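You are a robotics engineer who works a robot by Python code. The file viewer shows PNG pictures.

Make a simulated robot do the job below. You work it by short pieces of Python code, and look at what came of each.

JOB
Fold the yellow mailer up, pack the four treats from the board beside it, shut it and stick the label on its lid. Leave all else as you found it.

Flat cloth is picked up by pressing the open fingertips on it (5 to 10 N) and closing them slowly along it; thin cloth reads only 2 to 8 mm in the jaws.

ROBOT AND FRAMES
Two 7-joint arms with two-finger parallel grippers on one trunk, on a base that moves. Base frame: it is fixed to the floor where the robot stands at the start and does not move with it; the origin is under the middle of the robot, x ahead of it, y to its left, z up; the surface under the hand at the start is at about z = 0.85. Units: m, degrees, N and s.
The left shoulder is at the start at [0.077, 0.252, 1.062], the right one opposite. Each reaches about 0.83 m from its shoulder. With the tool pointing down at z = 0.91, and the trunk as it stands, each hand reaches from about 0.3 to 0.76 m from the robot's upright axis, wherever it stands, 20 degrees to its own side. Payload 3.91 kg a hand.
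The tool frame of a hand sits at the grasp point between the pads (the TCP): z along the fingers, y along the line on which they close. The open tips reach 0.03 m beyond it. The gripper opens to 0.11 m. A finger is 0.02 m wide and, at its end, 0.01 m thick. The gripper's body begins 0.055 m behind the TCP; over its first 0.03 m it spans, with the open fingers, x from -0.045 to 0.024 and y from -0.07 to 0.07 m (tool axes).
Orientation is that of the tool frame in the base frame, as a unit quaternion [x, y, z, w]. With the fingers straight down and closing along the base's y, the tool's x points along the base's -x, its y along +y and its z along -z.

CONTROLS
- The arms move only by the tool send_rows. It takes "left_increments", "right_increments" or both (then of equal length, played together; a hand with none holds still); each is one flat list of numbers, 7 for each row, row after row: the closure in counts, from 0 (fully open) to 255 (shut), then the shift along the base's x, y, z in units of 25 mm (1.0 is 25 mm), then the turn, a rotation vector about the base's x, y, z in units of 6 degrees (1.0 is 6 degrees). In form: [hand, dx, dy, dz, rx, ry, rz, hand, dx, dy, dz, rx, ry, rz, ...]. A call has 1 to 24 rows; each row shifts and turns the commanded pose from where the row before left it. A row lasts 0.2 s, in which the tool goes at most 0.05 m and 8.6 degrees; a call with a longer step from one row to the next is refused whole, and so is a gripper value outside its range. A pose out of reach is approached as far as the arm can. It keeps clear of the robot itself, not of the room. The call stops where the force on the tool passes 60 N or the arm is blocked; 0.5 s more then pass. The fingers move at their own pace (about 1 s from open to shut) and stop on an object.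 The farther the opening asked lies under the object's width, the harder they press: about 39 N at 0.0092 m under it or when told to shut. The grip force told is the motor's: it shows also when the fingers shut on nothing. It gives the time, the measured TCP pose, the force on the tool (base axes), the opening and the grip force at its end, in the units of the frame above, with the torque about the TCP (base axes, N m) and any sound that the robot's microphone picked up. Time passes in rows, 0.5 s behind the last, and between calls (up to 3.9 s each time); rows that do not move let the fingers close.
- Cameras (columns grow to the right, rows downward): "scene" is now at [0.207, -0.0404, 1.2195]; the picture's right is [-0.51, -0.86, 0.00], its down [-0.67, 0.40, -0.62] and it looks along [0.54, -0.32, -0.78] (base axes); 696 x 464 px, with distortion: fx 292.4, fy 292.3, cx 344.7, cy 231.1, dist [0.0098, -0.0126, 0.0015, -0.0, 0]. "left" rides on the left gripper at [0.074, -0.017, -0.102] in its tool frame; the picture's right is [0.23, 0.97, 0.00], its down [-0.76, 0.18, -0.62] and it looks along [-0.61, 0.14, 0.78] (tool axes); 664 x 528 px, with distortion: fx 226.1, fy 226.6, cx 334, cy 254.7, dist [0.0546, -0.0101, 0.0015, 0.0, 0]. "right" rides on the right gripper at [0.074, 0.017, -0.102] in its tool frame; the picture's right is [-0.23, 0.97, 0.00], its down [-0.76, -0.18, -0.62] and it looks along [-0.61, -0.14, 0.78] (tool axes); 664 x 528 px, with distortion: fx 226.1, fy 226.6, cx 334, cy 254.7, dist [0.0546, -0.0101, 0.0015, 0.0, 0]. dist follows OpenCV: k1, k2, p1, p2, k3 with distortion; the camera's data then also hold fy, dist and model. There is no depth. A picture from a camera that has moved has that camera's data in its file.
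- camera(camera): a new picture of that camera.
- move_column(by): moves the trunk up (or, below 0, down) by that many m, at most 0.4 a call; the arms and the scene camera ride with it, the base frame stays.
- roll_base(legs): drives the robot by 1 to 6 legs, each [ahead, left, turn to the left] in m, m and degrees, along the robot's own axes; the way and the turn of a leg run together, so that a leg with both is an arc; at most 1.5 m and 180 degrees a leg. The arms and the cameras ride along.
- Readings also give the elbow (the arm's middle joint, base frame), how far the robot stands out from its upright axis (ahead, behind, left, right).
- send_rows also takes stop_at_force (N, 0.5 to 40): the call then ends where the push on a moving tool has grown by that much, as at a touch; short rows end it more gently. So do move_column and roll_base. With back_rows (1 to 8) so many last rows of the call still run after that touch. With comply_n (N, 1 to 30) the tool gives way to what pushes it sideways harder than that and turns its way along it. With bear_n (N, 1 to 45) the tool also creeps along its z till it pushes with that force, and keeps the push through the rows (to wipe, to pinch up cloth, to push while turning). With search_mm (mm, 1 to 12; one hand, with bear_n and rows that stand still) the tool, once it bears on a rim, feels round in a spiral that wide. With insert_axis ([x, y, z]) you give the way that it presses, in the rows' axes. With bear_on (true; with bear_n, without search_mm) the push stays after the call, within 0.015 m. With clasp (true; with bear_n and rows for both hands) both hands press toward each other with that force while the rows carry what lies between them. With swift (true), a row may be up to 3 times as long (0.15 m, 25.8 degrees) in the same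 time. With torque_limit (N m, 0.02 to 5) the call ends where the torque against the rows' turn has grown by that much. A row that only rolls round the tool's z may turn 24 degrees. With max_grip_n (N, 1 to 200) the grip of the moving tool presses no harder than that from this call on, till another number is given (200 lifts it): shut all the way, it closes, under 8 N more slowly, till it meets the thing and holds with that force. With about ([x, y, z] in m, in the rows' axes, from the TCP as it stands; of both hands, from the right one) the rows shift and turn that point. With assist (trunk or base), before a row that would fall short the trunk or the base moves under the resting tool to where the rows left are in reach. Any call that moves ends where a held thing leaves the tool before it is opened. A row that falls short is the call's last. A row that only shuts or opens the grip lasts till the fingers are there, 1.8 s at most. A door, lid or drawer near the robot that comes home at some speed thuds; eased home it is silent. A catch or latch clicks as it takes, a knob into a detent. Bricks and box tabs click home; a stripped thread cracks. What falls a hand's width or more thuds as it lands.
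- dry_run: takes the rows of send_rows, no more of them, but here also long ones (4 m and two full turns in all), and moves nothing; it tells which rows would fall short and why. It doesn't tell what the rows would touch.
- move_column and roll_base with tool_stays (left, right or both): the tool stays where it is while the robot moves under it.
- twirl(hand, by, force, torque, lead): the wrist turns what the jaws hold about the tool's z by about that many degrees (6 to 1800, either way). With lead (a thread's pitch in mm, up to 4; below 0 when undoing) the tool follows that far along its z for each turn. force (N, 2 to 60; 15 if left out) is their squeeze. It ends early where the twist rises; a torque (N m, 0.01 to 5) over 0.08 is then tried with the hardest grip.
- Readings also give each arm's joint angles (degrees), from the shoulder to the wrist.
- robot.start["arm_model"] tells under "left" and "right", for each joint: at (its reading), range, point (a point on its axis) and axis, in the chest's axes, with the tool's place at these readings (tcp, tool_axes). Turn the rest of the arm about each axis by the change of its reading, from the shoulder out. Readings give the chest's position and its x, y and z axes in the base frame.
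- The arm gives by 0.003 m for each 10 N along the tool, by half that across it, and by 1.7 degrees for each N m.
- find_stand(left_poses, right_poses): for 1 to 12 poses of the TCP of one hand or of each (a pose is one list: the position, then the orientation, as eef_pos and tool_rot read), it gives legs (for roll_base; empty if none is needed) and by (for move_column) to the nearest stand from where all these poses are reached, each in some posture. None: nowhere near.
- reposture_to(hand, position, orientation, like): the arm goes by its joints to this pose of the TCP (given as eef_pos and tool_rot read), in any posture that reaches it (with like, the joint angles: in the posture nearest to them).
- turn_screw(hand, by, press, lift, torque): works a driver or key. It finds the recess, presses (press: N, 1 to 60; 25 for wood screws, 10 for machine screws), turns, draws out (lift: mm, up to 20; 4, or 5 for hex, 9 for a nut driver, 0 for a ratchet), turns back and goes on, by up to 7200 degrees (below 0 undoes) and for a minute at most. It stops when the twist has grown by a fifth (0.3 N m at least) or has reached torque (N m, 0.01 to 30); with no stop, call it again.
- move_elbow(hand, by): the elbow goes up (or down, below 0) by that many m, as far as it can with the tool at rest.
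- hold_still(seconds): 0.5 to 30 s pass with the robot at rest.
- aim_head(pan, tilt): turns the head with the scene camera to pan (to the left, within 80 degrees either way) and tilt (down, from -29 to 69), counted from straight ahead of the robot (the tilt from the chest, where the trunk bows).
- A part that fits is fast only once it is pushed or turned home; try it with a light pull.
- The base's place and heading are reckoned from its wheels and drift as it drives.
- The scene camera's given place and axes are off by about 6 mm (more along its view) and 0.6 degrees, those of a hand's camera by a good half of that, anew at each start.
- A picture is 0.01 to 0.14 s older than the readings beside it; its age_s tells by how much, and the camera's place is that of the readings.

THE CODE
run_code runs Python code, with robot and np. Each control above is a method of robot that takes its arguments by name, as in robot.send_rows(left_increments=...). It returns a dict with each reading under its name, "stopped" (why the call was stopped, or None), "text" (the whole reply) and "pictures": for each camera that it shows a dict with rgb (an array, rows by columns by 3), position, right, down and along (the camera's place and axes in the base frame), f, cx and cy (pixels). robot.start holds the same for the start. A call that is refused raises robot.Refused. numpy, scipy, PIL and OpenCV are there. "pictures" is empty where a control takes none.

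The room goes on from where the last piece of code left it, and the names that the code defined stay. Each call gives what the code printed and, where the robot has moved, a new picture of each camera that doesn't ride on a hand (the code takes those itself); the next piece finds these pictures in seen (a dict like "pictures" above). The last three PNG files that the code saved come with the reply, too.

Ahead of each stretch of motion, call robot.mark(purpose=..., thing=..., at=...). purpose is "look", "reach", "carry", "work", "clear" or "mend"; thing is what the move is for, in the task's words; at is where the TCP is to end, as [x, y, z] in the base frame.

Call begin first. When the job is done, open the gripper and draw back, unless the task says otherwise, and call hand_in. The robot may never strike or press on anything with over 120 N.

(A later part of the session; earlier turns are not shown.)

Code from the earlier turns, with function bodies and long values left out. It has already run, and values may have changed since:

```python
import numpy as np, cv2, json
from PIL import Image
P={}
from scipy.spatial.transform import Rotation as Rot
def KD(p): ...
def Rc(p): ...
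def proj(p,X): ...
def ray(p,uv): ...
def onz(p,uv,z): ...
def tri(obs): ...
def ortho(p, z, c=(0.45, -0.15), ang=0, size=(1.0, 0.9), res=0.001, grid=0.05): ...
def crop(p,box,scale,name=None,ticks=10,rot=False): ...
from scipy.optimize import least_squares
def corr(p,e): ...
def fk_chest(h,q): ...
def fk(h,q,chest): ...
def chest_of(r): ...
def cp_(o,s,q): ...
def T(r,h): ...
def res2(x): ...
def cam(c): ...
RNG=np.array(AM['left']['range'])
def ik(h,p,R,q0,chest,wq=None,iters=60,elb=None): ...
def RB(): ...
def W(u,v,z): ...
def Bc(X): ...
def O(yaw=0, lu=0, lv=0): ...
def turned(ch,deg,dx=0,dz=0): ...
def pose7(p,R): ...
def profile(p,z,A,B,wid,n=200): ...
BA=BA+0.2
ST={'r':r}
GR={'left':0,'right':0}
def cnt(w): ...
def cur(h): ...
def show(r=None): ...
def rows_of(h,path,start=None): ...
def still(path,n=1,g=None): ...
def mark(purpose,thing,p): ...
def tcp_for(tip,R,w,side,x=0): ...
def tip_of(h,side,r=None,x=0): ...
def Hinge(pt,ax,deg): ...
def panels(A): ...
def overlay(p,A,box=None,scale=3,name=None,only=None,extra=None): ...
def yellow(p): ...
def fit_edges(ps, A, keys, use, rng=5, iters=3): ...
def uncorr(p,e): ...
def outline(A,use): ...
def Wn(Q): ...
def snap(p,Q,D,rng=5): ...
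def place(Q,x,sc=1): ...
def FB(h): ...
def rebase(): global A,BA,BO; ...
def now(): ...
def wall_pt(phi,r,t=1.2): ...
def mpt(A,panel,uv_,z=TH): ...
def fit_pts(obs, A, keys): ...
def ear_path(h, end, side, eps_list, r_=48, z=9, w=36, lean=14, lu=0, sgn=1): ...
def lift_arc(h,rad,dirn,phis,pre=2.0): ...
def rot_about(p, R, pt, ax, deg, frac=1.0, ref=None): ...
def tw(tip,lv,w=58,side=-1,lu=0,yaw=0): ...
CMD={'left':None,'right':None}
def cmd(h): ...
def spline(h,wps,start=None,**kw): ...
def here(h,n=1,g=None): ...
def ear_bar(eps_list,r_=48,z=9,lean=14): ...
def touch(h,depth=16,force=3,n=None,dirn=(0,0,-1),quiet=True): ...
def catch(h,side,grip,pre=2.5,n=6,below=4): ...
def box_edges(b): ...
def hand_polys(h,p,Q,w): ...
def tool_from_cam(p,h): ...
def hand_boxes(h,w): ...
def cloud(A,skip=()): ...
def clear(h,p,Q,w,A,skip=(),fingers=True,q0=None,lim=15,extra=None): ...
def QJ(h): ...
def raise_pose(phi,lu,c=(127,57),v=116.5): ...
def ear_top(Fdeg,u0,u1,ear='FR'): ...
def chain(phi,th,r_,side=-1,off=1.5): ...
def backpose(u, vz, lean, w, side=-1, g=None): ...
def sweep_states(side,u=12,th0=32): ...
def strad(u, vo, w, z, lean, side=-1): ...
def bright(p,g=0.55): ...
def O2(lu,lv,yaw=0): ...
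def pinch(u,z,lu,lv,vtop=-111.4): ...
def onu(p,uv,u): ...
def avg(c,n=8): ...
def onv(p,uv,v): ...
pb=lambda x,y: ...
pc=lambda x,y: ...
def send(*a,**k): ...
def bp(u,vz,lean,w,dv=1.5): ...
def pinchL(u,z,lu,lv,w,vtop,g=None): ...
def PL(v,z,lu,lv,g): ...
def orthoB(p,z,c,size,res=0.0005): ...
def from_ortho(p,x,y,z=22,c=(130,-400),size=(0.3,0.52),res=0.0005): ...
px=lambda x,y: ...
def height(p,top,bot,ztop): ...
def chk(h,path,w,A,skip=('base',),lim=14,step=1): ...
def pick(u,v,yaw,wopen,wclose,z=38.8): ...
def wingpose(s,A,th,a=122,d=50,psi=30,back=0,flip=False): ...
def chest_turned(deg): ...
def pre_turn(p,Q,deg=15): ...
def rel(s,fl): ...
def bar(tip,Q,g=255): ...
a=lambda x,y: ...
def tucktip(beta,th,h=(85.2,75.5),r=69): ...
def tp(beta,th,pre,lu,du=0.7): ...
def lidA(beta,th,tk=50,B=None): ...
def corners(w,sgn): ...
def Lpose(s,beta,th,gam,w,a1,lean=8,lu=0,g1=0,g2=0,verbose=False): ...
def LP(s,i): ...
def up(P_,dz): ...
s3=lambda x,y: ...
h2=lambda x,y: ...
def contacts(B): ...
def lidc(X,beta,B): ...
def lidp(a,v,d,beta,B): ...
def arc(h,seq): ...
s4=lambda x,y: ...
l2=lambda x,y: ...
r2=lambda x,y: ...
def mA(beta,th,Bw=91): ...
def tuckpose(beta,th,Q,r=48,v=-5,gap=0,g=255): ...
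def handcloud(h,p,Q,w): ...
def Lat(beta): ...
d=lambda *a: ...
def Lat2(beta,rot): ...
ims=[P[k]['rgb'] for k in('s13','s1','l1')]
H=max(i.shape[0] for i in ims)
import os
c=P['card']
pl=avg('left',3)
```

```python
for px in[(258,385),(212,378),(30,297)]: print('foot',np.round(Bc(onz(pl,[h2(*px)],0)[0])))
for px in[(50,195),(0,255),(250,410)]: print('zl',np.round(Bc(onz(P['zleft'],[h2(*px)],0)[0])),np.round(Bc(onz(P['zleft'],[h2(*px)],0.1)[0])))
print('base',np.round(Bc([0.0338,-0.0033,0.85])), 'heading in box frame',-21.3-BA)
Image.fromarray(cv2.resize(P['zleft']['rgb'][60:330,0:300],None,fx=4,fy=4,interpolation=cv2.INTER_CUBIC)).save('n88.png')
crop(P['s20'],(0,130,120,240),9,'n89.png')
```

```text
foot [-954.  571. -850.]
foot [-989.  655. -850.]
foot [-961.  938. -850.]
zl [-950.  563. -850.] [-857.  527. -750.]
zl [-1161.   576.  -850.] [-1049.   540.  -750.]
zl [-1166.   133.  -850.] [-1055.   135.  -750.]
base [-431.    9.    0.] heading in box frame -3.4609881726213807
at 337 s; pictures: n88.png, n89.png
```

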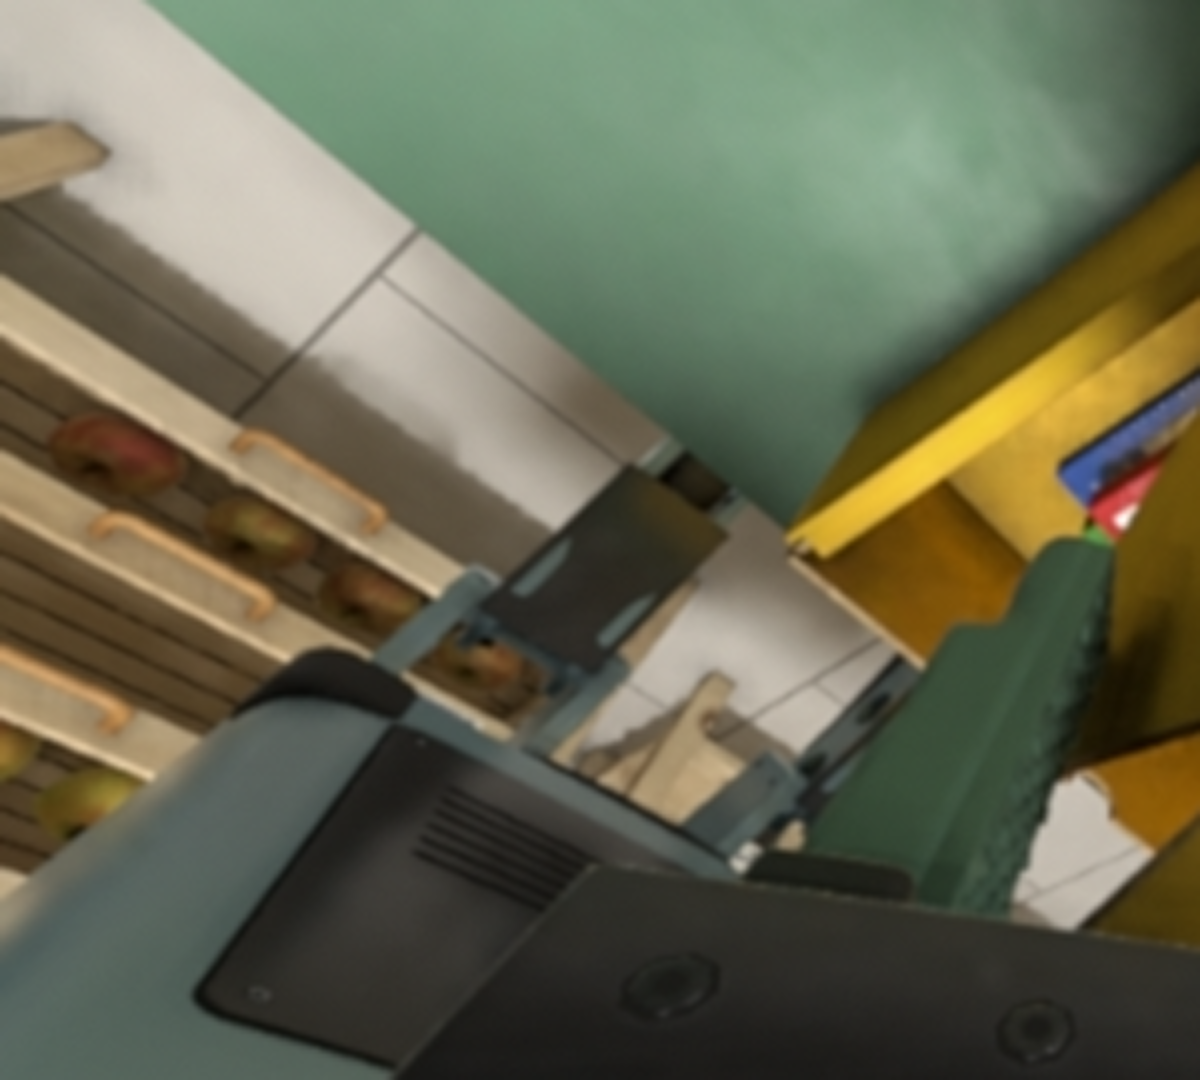

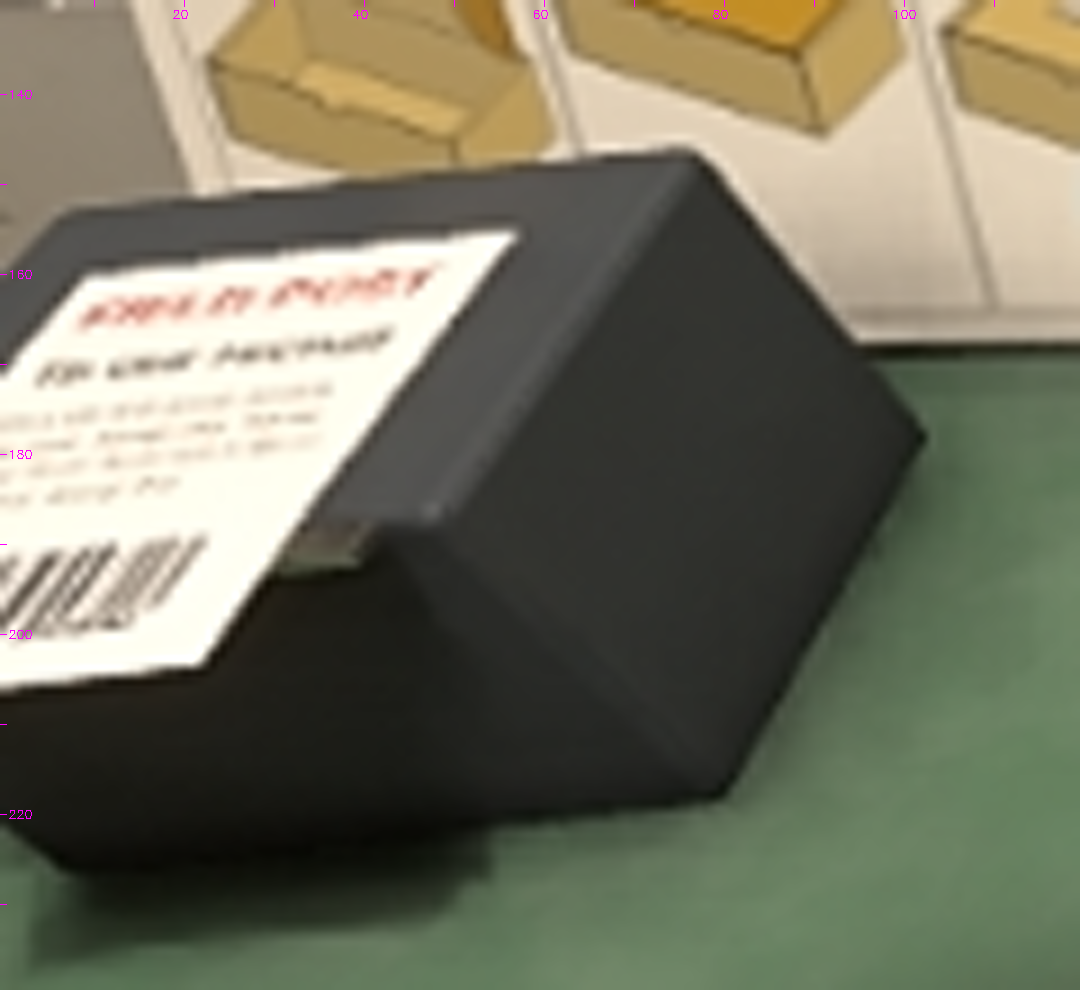

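```python
c9=lambda x,y:(x/9-.5,130+y/9-.5); c4=lambda x,y:(x/4-.5,110+y/4-.5)
crop(P['l1'],(490,265,664,365),8,'n90.png')
S20=P['s20']
for n,o in dict(BR=[(S20,c9(518,231)),(P['s13'],c4(758,52)),(P['l1'],(542,346))],BL=[(S20,c9(85,277)),(P['s13'],c4(607,40)),(P['l1'],(595,350))],FR=[(S20,c9(205,665)),(P['s13'],c4(638,198)),(P['l1'],(601,296))],FL=[(P['s13'],c4(467,186)),(P['l1'],(650,299))]).items():
    X,res=tri(o); print(n,np.round(Bc(X),1),np.round(res*1000,1),[np.round(Bc(onz(p,[uv],0.85+0.072)[0])[:2]).tolist() for p,uv in o])
b=Bc(onz(S20,[c9(727,797)],0.85)[0]); b2=Bc(onz(S20,[c9(926,435)],0.85)[0]); b3=Bc(onz(S20,[c9(65,870)],0.85)[0]); print(np.round([b,b2,b3]))
def vert(p,uv,foot):
    d=(ray(p,[uv])@RB())[0]; o=Bc(np.array(p['position'])); t=((foot-o)[:2]@d[:2])/(d[:2]@d[:2]); return o+t*d
print(vert(S20,c9(432,518),b),vert(S20,c9(690,148),b2))
def Hq(head,pitch=0,side=1):
    # tool level, pointing along heading (deg from +u), nose down by pitch; side=+1: camera on the left
    z=np.array([1,0,0.]); x=np.array([0,side,0.]); M=np.c_[x,np.cross(z,x),z]
    return RB()@Rot.from_euler('z',head,degrees=True).as_matrix()@Rot.from_euler('y',pitch,degrees=True).as_matrix()@M
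ch=chest_of(ST['r']); rng_=np.random.default_rng(0)
for side in(1,-1):
  for back in(0,60,120):
    for phi in(0,-25,-45):
        out=[]; q=QJ('left')
        for tp,Q in(((110,490,72),Hq(6+phi,0,side)),((-75,-20,95),Hq(phi,7,side))):
            path=spline('left',[(W(tp[0]+back,tp[1],tp[2]),Q)],n=12,start=(cur('left') if not out else last),smooth=False)
            for x in path: q,ep,er,P_=ik('left',x[0],x[1],q,ch,iters=25)
            last=path[-1][:2]; out.append((np.round(q).astype(int).tolist(),round(ep*1000),round(er),np.round(Bc(P_[3])-[back,0,0]).astype(int).tolist()))
        print(side,back,phi,out)
```

```text
BR [236.4 455.4  68.2] [2.7 2.1 3. ] [[228.0, 450.0], [229.0, 447.0], [236.0, 452.0]]
BL [202.7 503.5  86.9] [2.4 0.9 2.8] [[220.0, 528.0], [224.0, 525.0], [227.0, 543.0]]
FR [100.6 420.4  82.2] [1.  1.5 1.8] [[112.0, 437.0], [114.0, 435.0], [107.0, 435.0]]
FL [102.1 505.8  72.6] [2.9 2.9] [[107.0, 511.0], [99.0, 501.0]]
[[147. 419.   0.]
 [252. 429.   0.]
 [136. 538.   0.]]
[145.58178318 419.61212013  71.90459411] [251.75004746 429.74881817  72.6755779 ]
1 0 0 [([170, 133, -147, 124, -164, 27, 134], 119, 17, [-452, 514, 34]), ([107, -5, -112, 144, -164, 115, 172], 150, 59, [-30, 176, 114])]
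1 0 -25 [([167, 110, -147, 108, 22, 12, -41], 0, 0, [-373, 574, 124]), ([48, 9, -70, 144, -41, -84, -53], 27, 4, [-236, 274, -105])]
1 0 -45 [([90, 94, -85, 92, 32, 45, -40], 0, 0, [-312, 587, 211]), ([128, 22, -122, 144, 162, 90, -162], 56, 9, [-16, 333, 227])]
1 60 0 [([131, 92, -122, 117, -164, 29, 172], 106, 32, [-366, 586, 198]), ([111, 5, -106, 138, -164, 115, 172], 97, 44, [-75, 233, 138])]
1 60 -25 [([105, 89, -97, 98, 71, 25, -76], 0, 0, [-349, 584, 199]), ([113, 19, -106, 142, 164, 103, -172], 13, 5, [-77, 316, 152])]
1 60 -45 [([77, 84, -64, 81, 21, 43, -29], 0, 0, [-327, 578, 176]), ([136, 25, -126, 144, 163, 76, -153], 1, 0, [-86, 354, 268])]
1 120 0 [([49, 21, 24, 99, -145, 35, 72], 0, 0, [-336, 378, -72]), ([-35, -23, -51, 140, -164, 25, 16], 237, 37, [-736, 118, 81])]
1 120 -25 [([47, 67, -15, 86, -20, 14, -3], 0, 0, [-378, 552, 87]), ([66, 17, -60, 134, -20, -76, -41], 0, 0, [-264, 317, -51])]
1 120 -45 [([73, 69, -44, 66, -6, 45, -11], 0, 0, [-337, 551, 121]), ([77, 34, -64, 135, -1, -53, -36], 0, 0, [-236, 402, 13])]
-1 0 0 [([112, 99, -108, 134, -164, 51, 27], 136, 53, [-345, 588, 207]), ([158, -23, -119, 135, -120, 115, 77], 12, 3, [-101, 85, 374])]
-1 0 -25 [([125, 100, -117, 108, -113, -24, -77], 0, 0, [-350, 587, 197]), ([135, -2, -122, 144, 7, -115, -142], 24, 1, [-16, 198, 272])]
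-1 0 -45 [([85, 94, -80, 92, -148, -45, -40], 0, 0, [-312, 587, 212]), ([133, 18, -126, 144, -17, -91, -156], 56, 9, [-15, 317, 254])]
-1 60 0 [([92, 89, -85, 122, -164, 48, 28], 122, 49, [-348, 583, 197]), ([154, -17, -125, 131, -133, 113, 66], 0, 0, [-134, 118, 362])]
-1 60 -25 [([135, 94, -129, 119, -164, 28, 66], 132, 93, [-373, 586, 194]), ([156, -8, -135, 142, -164, 102, 61], 4, 1, [-122, 171, 378])]
-1 60 -45 [([110, 84, -102, 81, -151, -45, -34], 0, 0, [-320, 577, 193]), ([135, 26, -125, 144, -17, -76, -154], 1, 0, [-86, 357, 263])]
-1 120 0 [([79, 79, -64, 107, -164, 40, 21], 97, 45, [-365, 569, 158]), ([-37, -23, -53, 141, -164, 26, -164], 242, 37, [-740, 118, 91])]
-1 120 -25 [([77, 78, -60, 86, -131, -18, -58], 0, 0, [-366, 570, 157]), ([136, 16, -122, 134, -2, -92, -150], 0, 0, [-135, 302, 275])]
-1 120 -45 [([114, 73, -106, 66, -150, -48, -31], 0, 0, [-319, 556, 186]), ([135, 30, -124, 135, -18, -62, -153], 0, 0, [-155, 380, 264])]
at 337 s; pictures: n90.png
```

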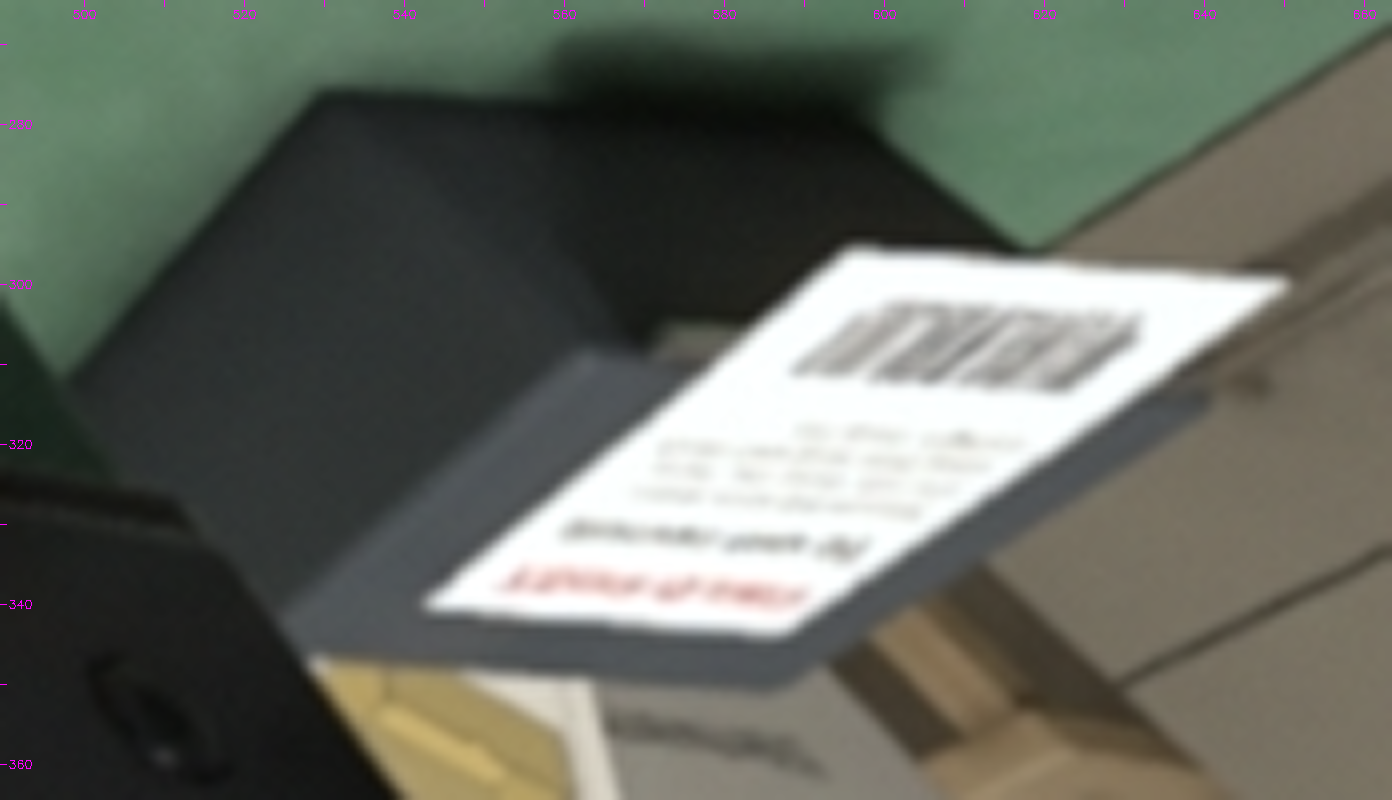

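```python
def Hq(head,pitch=0,side=1,ax=0):
    # tool level along heading; then nose-down by pitch about the label's cross axis (label axis = ax)
    z=np.array([1,0,0.]); x=np.array([0,side,0.]); M=np.c_[x,np.cross(z,x),z]
    return RB()@Rot.from_euler('z',ax,degrees=True).as_matrix()@Rot.from_euler('y',pitch,degrees=True).as_matrix()@Rot.from_euler('z',head,degrees=True).as_matrix()@M
def tcp_for(tip,Q): return W(*tip)-Q@np.array([0,0,.03])
for side in(1,):
  for back,left in((60,120),(60,220),(110,120),(110,220)):
    for phi in(-15,-30,-45):
        out=[]; q=QJ('left'); off=RB()@np.array([back,-left,0])/1000; last=cur('left')
        for tp,Q in(((122,477,72),Hq(phi,0,side,6.3)),((-44,-20,91),Hq(phi,7.5,side))):
            path=spline('left',[(tcp_for(tp,Q)+off,Q)],n=14,start=last,smooth=False)
            for x in path: q,ep,er,P_=ik('left',x[0],x[1],q,ch,iters=20)
            last=path[-1][:2]; out.append((np.round(q).astype(int).tolist(),round(ep*1000),round(er),np.round(Bc(P_[3]-off)).astype(int).tolist()))
        print(side,back,left,phi,out)
```

```text
1 60 120 -15 [([34, 21, 17, 122, -141, 39, 79], 0, 0, [-355, 499, -94]), ([-46, -23, -64, 132, -164, 20, 5], 234, 30, [-695, 236, 137])]
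1 60 120 -30 [([26, 60, 2, 114, -116, 8, 87], 0, 0, [-371, 662, 46]), ([-9, -23, -46, 134, -164, 46, 46], 149, 26, [-588, 235, -26])]
1 60 120 -45 [([51, 81, -36, 103, 27, 22, -41], 0, 0, [-336, 696, 155]), ([56, 5, -57, 130, -11, -60, -55], 0, 0, [-248, 368, -86])]
1 60 220 -15 [([38, -1, 11, 128, -157, 46, 72], 0, 0, [-337, 472, -116]), ([-45, -23, -66, 117, -159, 8, -8], 289, 34, [-694, 336, 135])]
1 60 220 -30 [([36, 28, 4, 122, -134, 34, 80], 0, 0, [-342, 629, -78]), ([-36, -23, -60, 125, -164, 34, 19], 280, 32, [-678, 336, 88])]
1 60 220 -45 [([67, 74, -52, 113, -106, -9, 88], 0, 0, [-302, 782, 130]), ([83, -1, -79, 112, -17, -66, -23], 0, 0, [-142, 420, 6])]
1 110 120 -15 [([42, 22, 13, 113, -142, 36, 79], 0, 0, [-362, 501, -84]), ([-36, -23, -57, 132, -164, 31, 19], 277, 36, [-729, 237, 89])]
1 110 120 -30 [([44, 63, -16, 104, -113, 4, 87], 0, 0, [-372, 663, 64]), ([20, -23, -37, 126, -164, 51, 71], 88, 28, [-500, 230, -85])]
1 110 120 -45 [([56, 68, -28, 92, -16, 23, -5], 0, 0, [-352, 671, 94]), ([83, 17, -73, 123, -10, -58, -24], 0, 0, [-187, 428, 14])]
1 110 220 -15 [([45, 2, 9, 118, -158, 43, 73], 0, 0, [-346, 482, -105]), ([-43, -23, -63, 119, -164, 17, 1], 341, 39, [-742, 336, 124])]
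1 110 220 -30 [([45, 31, -2, 112, -134, 30, 81], 0, 0, [-349, 638, -61]), ([12, -23, -43, 115, -164, 45, 75], 177, 38, [-541, 330, -76])]
1 110 220 -45 [([57, 58, -28, 103, -62, 11, 34], 0, 0, [-330, 741, 52]), ([90, 1, -79, 106, -13, -59, -18], 0, 0, [-168, 434, 38])]
at 337 s; pictures: none, as the robot has not moved
```

```python
def fam(p,Q,off,zs=(40,110,180),h='left'):
    out=[]
    for ze in zs:
        best=None
        for q0 in([70,50,-60,110,0,-50,-20],[80,70,-70,100,0,20,-20]):
            def f(q):
                pc,Rc_,P_,A_=fk(h,q,ch); return np.r_[(pc-p-off)*1000,np.degrees(Rot.from_matrix(Q@Rc_.T).as_rotvec())*3,(Bc(P_[3])[2]-ze)*0.3]
            lo,hi=RNG[:,0].copy(),RNG[:,1].copy(); lo[4],hi[4]=-90,90
            s=least_squares(f,q0,bounds=(lo,hi))
            if best is None or s.cost<best.cost: best=s
        P_=fk(h,best.x,ch)[2]; out.append((np.round(best.x).astype(int).tolist(),int(best.cost),np.round(Bc(P_[3]-off))[:2].astype(int).tolist()))
    return out
for back,left in((50,150),(100,100),(100,200)):
    for phi in(-10,-25,-40):
        off=RB()@np.array([back,-left,0])/1000
        for tp,Q in(((122,477,72),Hq(phi,0,1,6.3)),((-44,-20,91),Hq(phi,7.5,1))):
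            print(back,left,phi,fam(tcp_for(tp,Q),Q,off))
```

```text
50 150 -10 [([35, 60, -16, 128, -21, -41, -14], 0, [-336, 685]), ([52, 73, -40, 128, -29, -48, 6], 0, [-310, 712]), ([107, 78, -101, 128, -33, -55, 23], 0, [-278, 717])]
50 150 -10 [([89, -13, -89, 110, -27, -112, -15], 0, [-129, 287]), ([103, -12, -96, 110, -13, -115, 0], 16, [-97, 286]), ([119, -15, -104, 111, 7, -115, 18], 32, [-84, 273])]
50 150 -25 [([27, 60, -3, 122, 2, -16, -34], 0, [-359, 688]), ([33, 74, -18, 122, -36, -21, 14], 0, [-341, 718]), ([90, 84, -82, 122, -51, -31, 39], 0, [-313, 727])]
50 150 -25 [([91, -3, -89, 120, -22, -98, -13], 0, [-110, 341]), ([105, -3, -97, 120, -12, -102, 1], 0, [-79, 335]), ([118, -6, -105, 120, -1, -104, 16], 0, [-68, 320])]
50 150 -40 [([28, 59, 2, 112, -66, 15, 37], 0, [-355, 688]), ([31, 73, -12, 112, 22, 8, -43], 0, [-343, 718]), ([81, 85, -71, 112, 74, 19, -86], 0, [-319, 729])]
50 150 -40 [([91, 8, -87, 125, -17, -78, -13], 0, [-104, 401]), ([105, 7, -97, 125, -13, -82, 2], 0, [-72, 397]), ([118, 4, -107, 125, -8, -85, 16], 0, [-58, 381])]
100 100 -10 [([40, 59, -14, 115, -14, -30, -18], 0, [-371, 632]), ([55, 72, -38, 115, -28, -35, 9], 0, [-353, 660]), ([105, 78, -97, 115, -35, -43, 29], 0, [-327, 667])]
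100 100 -10 [([91, -1, -85, 116, -24, -106, -15], 0, [-159, 299]), ([105, -1, -95, 116, -11, -111, 0], 0, [-127, 297]), ([118, -4, -104, 116, 2, -112, 16], 0, [-115, 284])]
100 100 -25 [([36, 59, -5, 108, 44, -9, -74], 0, [-381, 634]), ([45, 73, -25, 108, -49, -10, 30], 0, [-370, 664]), ([98, 81, -88, 108, -66, -23, 58], 0, [-347, 673])]
100 100 -25 [([91, 9, -84, 123, -19, -89, -14], 0, [-154, 359]), ([105, 9, -95, 123, -12, -93, 0], 0, [-122, 357]), ([118, 7, -105, 123, -4, -95, 15], 0, [-108, 344])]
100 100 -40 [([41, 58, -4, 96, -51, 25, 22], 0, [-366, 631]), ([50, 72, -26, 96, -1, 17, -18], 0, [-361, 662]), ([100, 80, -88, 96, 49, 24, -58], 0, [-341, 671])]
100 100 -40 [([89, 19, -80, 127, -13, -68, -15], 0, [-161, 417]), ([104, 20, -94, 127, -13, -71, 0], 0, [-129, 419]), ([118, 17, -106, 127, -11, -74, 15], 0, [-111, 406])]
100 200 -10 [([59, 56, -39, 120, -22, -47, -12], 0, [-313, 710]), ([82, 64, -69, 120, -26, -54, 6], 0, [-286, 732]), ([114, 65, -107, 120, -27, -60, 22], 0, [-258, 732])]
100 200 -10 [([88, -18, -83, 94, -28, -99, -16], 0, [-193, 309]), ([103, -17, -93, 94, -11, -105, 0], 0, [-157, 309]), ([117, -19, -103, 94, 6, -106, 15], 0, [-146, 299])]
100 200 -25 [([50, 58, -26, 116, -8, -22, -24], 0, [-339, 722]), ([71, 69, -55, 116, -31, -28, 11], 0, [-318, 748]), ([111, 71, -103, 116, -42, -37, 33], 0, [-291, 751])]
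100 200 -25 [([90, -8, -83, 104, -21, -86, -15], 0, [-168, 363]), ([104, -7, -94, 104, -11, -91, 0], 0, [-135, 363]), ([118, -9, -103, 104, 0, -92, 15], 0, [-124, 351])]
100 200 -40 [([49, 57, -20, 107, -90, 10, 60], 0, [-342, 723]), ([67, 69, -48, 107, 85, 5, -104], 0, [-327, 751]), ([109, 74, -99, 107, -85, -20, 76], 0, [-303, 757])]
100 200 -40 [([90, 2, -82, 110, -15, -68, -15], 0, [-156, 416]), ([105, 2, -93, 110, -11, -72, 1], 0, [-124, 417]), ([118, 0, -104, 110, -6, -74, 15], 0, [-111, 405])]
at 337 s; pictures: none, as the robot has not moved
```

```python
def pose7(p,Q): return [float(x) for x in np.r_[p,Rot.from_matrix(Q).as_quat()]]
for phi in(-20,-30):
    Q1,Q2=Hq(phi,0,1,6.3),Hq(phi,7.5,1)
    lp=[pose7(tcp_for((122,477,72),Q1),Q1),pose7(tcp_for((60,490,72),Q1),Q1),pose7(tcp_for((-44,-20,91),Q2),Q2),pose7(tcp_for((-100,0,97),Q2),Q2)]
    print(phi,robot.find_stand(left_poses=lp)['text'])
def drylong(h,wps):
    p,Q=cur(h); rows=[]
    for (p2,Q2) in wps:
        rows+=[GR[h]]+list((p2-p)/0.025)+list(np.degrees(Rot.from_matrix(Q2@Q.T).as_rotvec())/6); p,Q=p2,Q2
    return robot.dry_run(**{h+'_increments':[float(x) for x in rows]})['text']
for back,left in((80,150),(120,150)):
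  for phi in(-20,-30):
    off=RB()@np.array([back,-left,0])/1000; Q1,Q2=Hq(phi,0,1,6.3),Hq(phi,7.5,1)
    print(back,left,phi,drylong('left',[(tcp_for((60,490,150),Q1)+off,Q1),(tcp_for((122,477,72),Q1)+off,Q1),(tcp_for((20,300,150),Q2)+off,Q2),(tcp_for((-44,-20,91),Q2)+off,Q2),(tcp_for((-90,0,97),Q2)+off,Q2)]))
```

```text
-20 legs: []
by: 0.1
-30 legs: [[-0.075, 0.075, 0.0]]
by: 0.0
80 150 -20 left hand would fall short: row 1, 2, 3, 4, 5 (row 1: joint 5 at its end (1 is at the shoulder); short by 0.039 m and 14.0 degrees; another posture of the arm reaches the last pose; with assist the robot looks for a place from which the rows are in reach)
80 150 -30 left hand would fall short: row 1, 2, 3, 4, 5 (row 1: joint 1, 5 at its end (1 is at the shoulder); short by 0.016 m and 6.0 degrees; another posture of the arm reaches the last pose; with assist the robot looks for a place from which the rows are in reach)
120 150 -20 left hand would fall short: row 3, 4, 5 (row 3: joint 5 at its end (1 is at the shoulder); short by 0.008 m and 0.0 degrees; another posture of the arm reaches the last pose; with assist the robot looks for a place from which the rows are in reach)
120 150 -30 left hand would fall short: row 4, 5 (row 4: joint 5 at its end (1 is at the shoulder); short by 0.246 m and 0.0 degrees; another posture of the arm reaches the last pose; with assist the robot looks for a place from which the rows are in reach)
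at 337 s; pictures: scene
```

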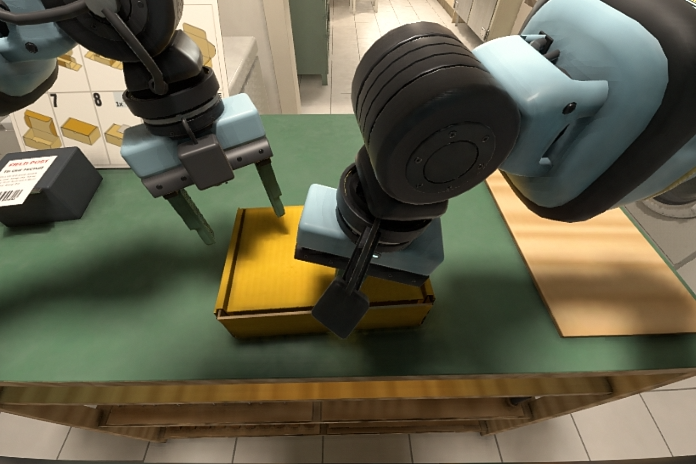

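```python
back,left,phi=110,170,-22
off=RB()@np.array([back,-left,0])/1000; Q1,Q2=Hq(phi,0,1,6.3),Hq(phi,7.5,1)
Qt=O2(-8,-14,-10)
lp=[pose7(tcp_for(t,Q)+off,Q) for t,Q in(((122,477,72),Q1),((50,497,95),Q1),((-44,-20,91),Q2),((-100,0,97),Q2))]
rp=[pose7(tcp_for(t,Qt)+off,Qt) for t in((48,-20,77),(-45,-20,74),(0,-130,160))]
print(robot.find_stand(left_poses=lp,right_poses=rp)['text'])
for tp,Q in(((40,500,95),Q1),((122,477,72),Q1),((40,300,140),Q2),((-44,-20,91),Q2)): print(fam(tcp_for(tp,Q),Q,off,zs=(110,150,190)))
ps0=W(40,150,215); Qs0=O2(0,10,215); qa,ep,er,_=ik('left',ps0,Qs0,QJ('left'),ch,wq=QJ('left')); print(np.round(qa),ep,er)
qb=np.array(fam(tcp_for((40,500,95),Q1),Q1,off,zs=(160,))[0][0],float); print(qb)
for t in np.linspace(0,1,11):
    pc,Rc_,P_,_=fk('left',qa+(qb-qa)*t,ch); X=handcloud('left',pc-off,Rc_,36)
    print(round(t,1),np.round(Bc(pc-off)),'z',np.round(RB().T@Rc_[:,2],2),'low',np.round(X[:,2].min()),'umax',np.round(X[:,0].max()),'elbow',np.round(Bc(P_[3]-off)),'wrist',np.round(Bc(P_[5]-off)))
```

```text
legs: []
by: 0.0
[([21, 73, -3, 129, -23, -25, 2], 0, [-421, 741]), ([25, 81, -11, 129, -34, -29, 17], 0, [-409, 749]), ([74, 88, -65, 129, -41, -35, 30], 0, [-393, 752])]
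[([68, 69, -51, 113, -31, -27, 11], 0, [-335, 720]), ([90, 73, -78, 113, -38, -32, 26], 0, [-321, 726]), ([117, 72, -109, 113, -43, -37, 37], 0, [-305, 724])]
[([89, 56, -63, 136, 2, -59, -16], 0, [-251, 672]), ([102, 58, -78, 136, 0, -59, -6], 0, [-244, 679]), ([116, 59, -93, 136, -2, -59, 3], 0, [-238, 681])]
[([105, -4, -94, 108, -11, -94, 0], 0, [-140, 352]), ([112, -5, -99, 108, -5, -95, 8], 0, [-131, 347]), ([120, -6, -105, 108, 1, -95, 17], 0, [-128, 338])]
[153.  44. -96. 107. -60.  89. 102.] 2.587239892812587e-16 2.8662606811669915e-14
[ 28.  83. -16. 129. -36. -31.  21.]
0.0 [-70. 320. 215.] z [-0.   -0.17 -0.98] low 180.0 umax 10.0 elbow [-214.  620.  343.] wrist [-70. 353. 402.]
0.1 [-72. 286. 188.] z [-0.08 -0.46 -0.88] low 149.0 umax 23.0 elbow [-205.  636.  291.] wrist [-57. 373. 356.]
0.2 [-70. 265. 176.] z [-0.1  -0.7  -0.71] low 134.0 umax 29.0 elbow [-209.  653.  241.] wrist [-51. 397. 311.]
0.3 [-61. 259. 172.] z [-0.05 -0.86 -0.5 ] low 131.0 umax 33.0 elbow [-224.  670.  197.] wrist [-52. 424. 267.]
0.4 [-44. 270. 169.] z [ 0.08 -0.95 -0.3 ] low 127.0 umax 36.0 elbow [-249.  686.  162.] wrist [-59. 451. 226.]
0.5 [-25. 296. 164.] z [ 0.25 -0.96 -0.13] low 107.0 umax 39.0 elbow [-279.  701.  137.] wrist [-72. 478. 189.]
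0.6 [ -6. 333. 153.] z [ 0.44 -0.9  -0.03] low 90.0 umax 36.0 elbow [-312.  715.  123.] wrist [-90. 503. 158.]
0.7 [  8. 377. 139.] z [ 0.63 -0.78  0.03] low 73.0 umax 41.0 elbow [-344.  727.  120.] wrist [-111.  524.  133.]
0.8 [ 16. 424. 122.] z [ 0.78 -0.62  0.04] low 61.0 umax 49.0 elbow [-372.  737.  127.] wrist [-133.  542.  115.]
0.9 [ 16. 469. 106.] z [ 0.9  -0.44  0.02] low 49.0 umax 48.0 elbow [-393.  745.  142.] wrist [-154.  553.  102.]
1.0 [ 10. 509.  91.] z [ 0.96 -0.27 -0.01] low 40.0 umax 42.0 elbow [-405.  751.  161.] wrist [-173.  559.   93.]
at 337 s; pictures: scene
```

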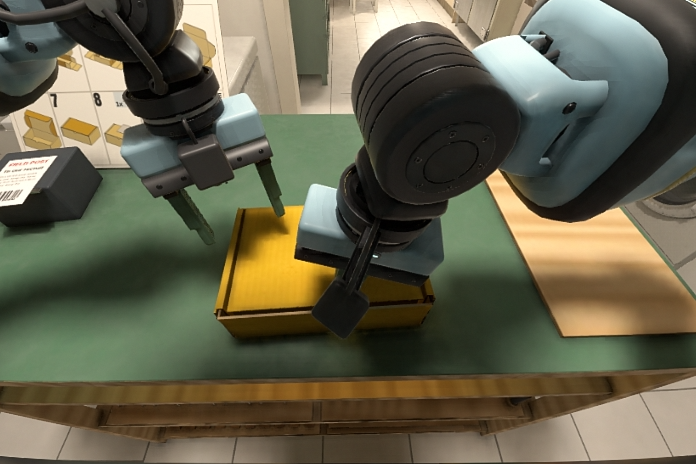

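```python
pR,QR=cur('right'); CMD['right']=None
Rp=spline('right',[(pR+d(0,0,30),QR),(W(-20,-95,175),Qt),(W(110,-300,190),Qt)],vmax=44)
Lp=spline('left',[(W(30,130,205),O2(0,10,212),cnt(34))],n=6)
print(len(Rp)); mark('clear','lid of the mailer',Rp[-1][0])
send(L=Lp,R=Rp)
ps=avg('scene',6); P['s21']=ps
crop(bright(ps,.8),(190,180,460,350),5,'n91.png'); overlay(bright(ps,.8),mA(0,90),(190,180,460,350),5,'n92.png',only=('lid','F','sL','sR','B'));
```

```text
11
t 339.7 stopped: None
  left uvz [ 28.1 129.6 205.1] yaw -147.8 lu 0.0 lv 9.8 F [ 1.  -0.5  0.3] T [-0.01 -0.    0.  ] w 34.1 g 0.0 q [152, 42, -95, 109, -61, 88, 103]
  right uvz [ 114.4 -298.6  191.4] yaw -9.9 lu -8.0 lv -14.3 F [ 0.3 -0.7  0.6] T [ 0.03 -0.    0.03] w 0.0 g 28.0 q [134, 51, -78, 91, 104, -95, 51]
  > left joints allow a turn about the tool's z of: [280.0, -70.0]
  > right joints allow a turn about the tool's z of: [120.0, -220.0]
at 340 s; pictures: scene, n91.png, n92.png
```

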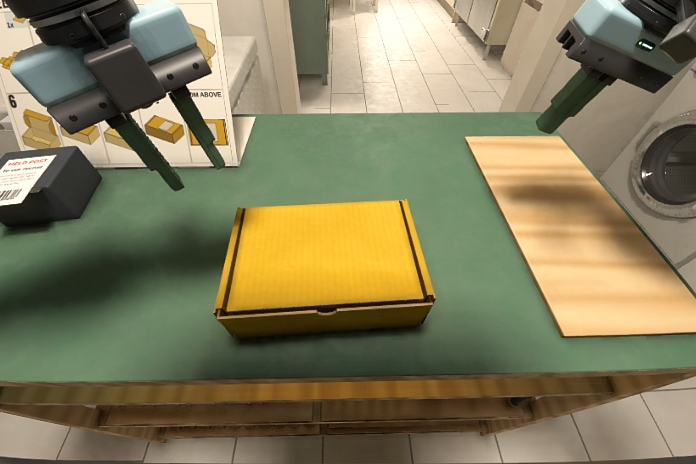

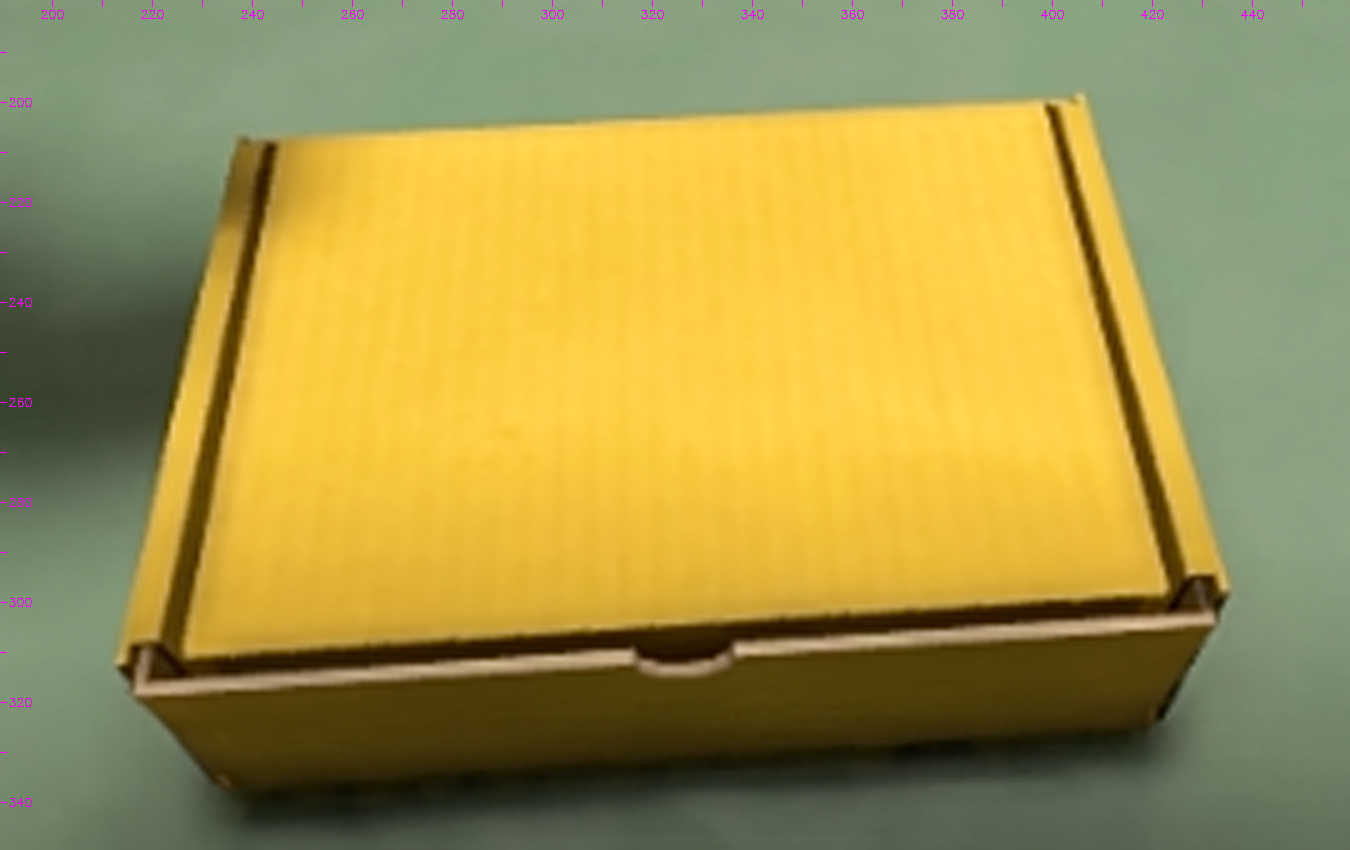

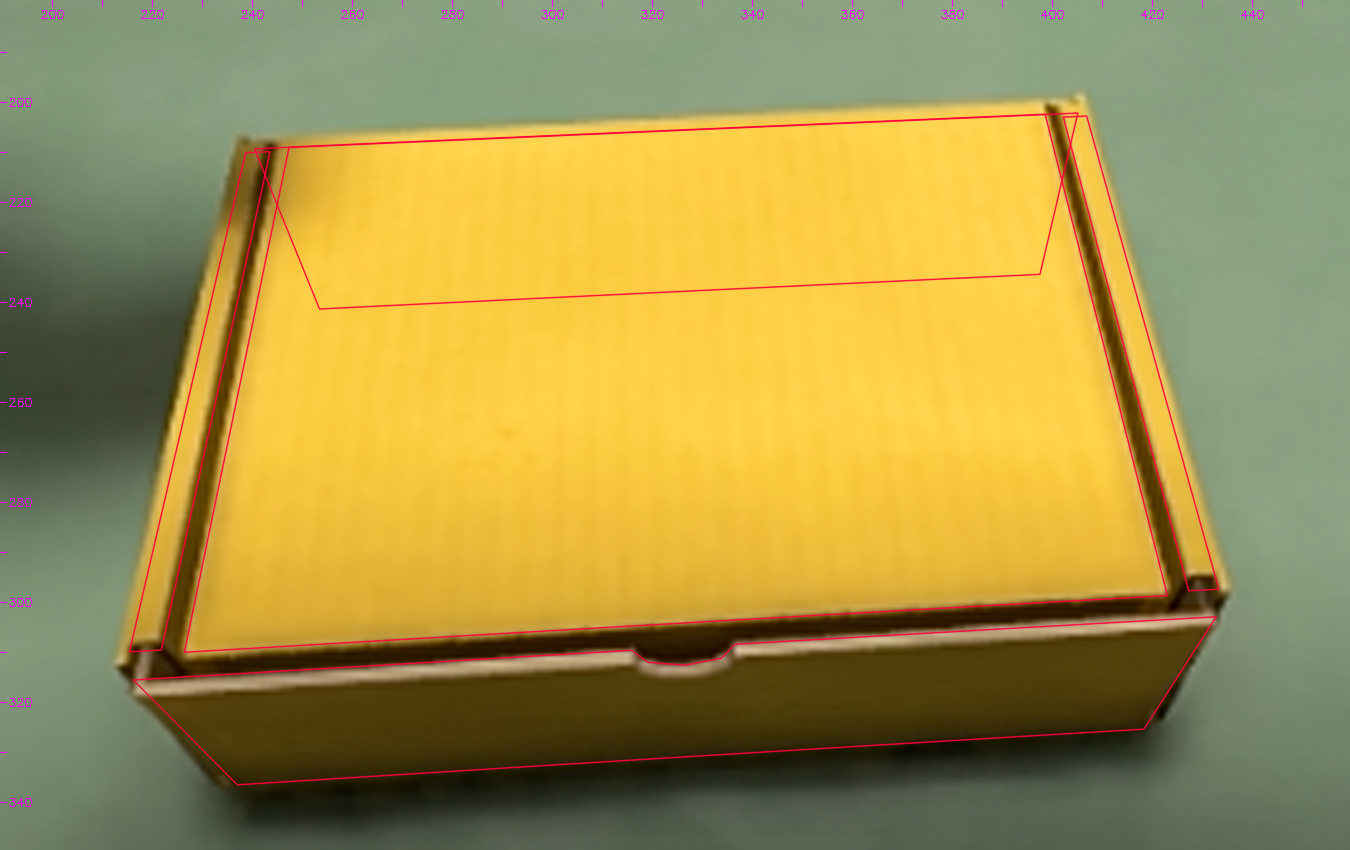

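```python
s5=lambda x,y:(190+x/5-.5,180+y/5-.5)
ref0=np.array([Bc(onz(ps,[s5(*px)],0.85+0.078)[0]) for px in((238,140),(1084,96),(117,662),(1228,592))]); print(np.round(ref0,1))
mark('reach','label',tcp_for((122,477,72),Q1))
r=robot.roll_base(legs=[[-0.120,0.163,0]]); ST['r']=r; CMD['left']=CMD['right']=None; show()
print([l for l in r['text'].split('\n') if l.startswith(('robot x','stands','chest','trunk','head'))])
ps=avg('scene',6); P['s22']=ps; ch=chest_of(r)
overlay(ps,mA(0,90),(340,110,600,290),5,'n93.png',only=('lid','F','sL','sR','B')); crop(ps,(90,90,230,200),9,'n94.png');
```

```text
[[  75.9  119.7   78. ]
 [  78.9 -117.9   78. ]
 [ -76.9  118.9   78. ]
 [ -75.6 -118.9   78. ]]
t 342.1 stopped: None
  left uvz [-80.1 299.8 205.6] yaw -147.7 lu 0.0 lv 9.8 F [ 0.2  0.9 -0.3] T [ 0.    0.02 -0.01] w 34.1 g 0.1 q [152, 42, -95, 109, -61, 88, 103]
  right uvz [   2.8 -128.4  189.8] yaw -9.8 lu -8.1 lv -14.1 F [ 0.1  1.  -0.2] T [-0.02  0.    0.05] w 0.0 g 29.0 q [134, 51, -78, 91, 104, -95, 51]
['trunk travel left (down, up): [-0.324, 0.19]', 'robot x, y, heading: [-0.0164, 0.1877, -21.2]', 'stands out: [0.599, 0.312, 0.519, 0.563]', 'chest position: [0.0377, 0.1667, 1.0726]', 'chest axes: [[0.7883, -0.3056, -0.5341], [0.3613, 0.9324, -0.0002], [0.4981, -0.1928, 0.8454]]', 'head pan, tilt: [0.0, 49.9]']
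at 342 s; pictures: scene, n93.png, n94.png
```

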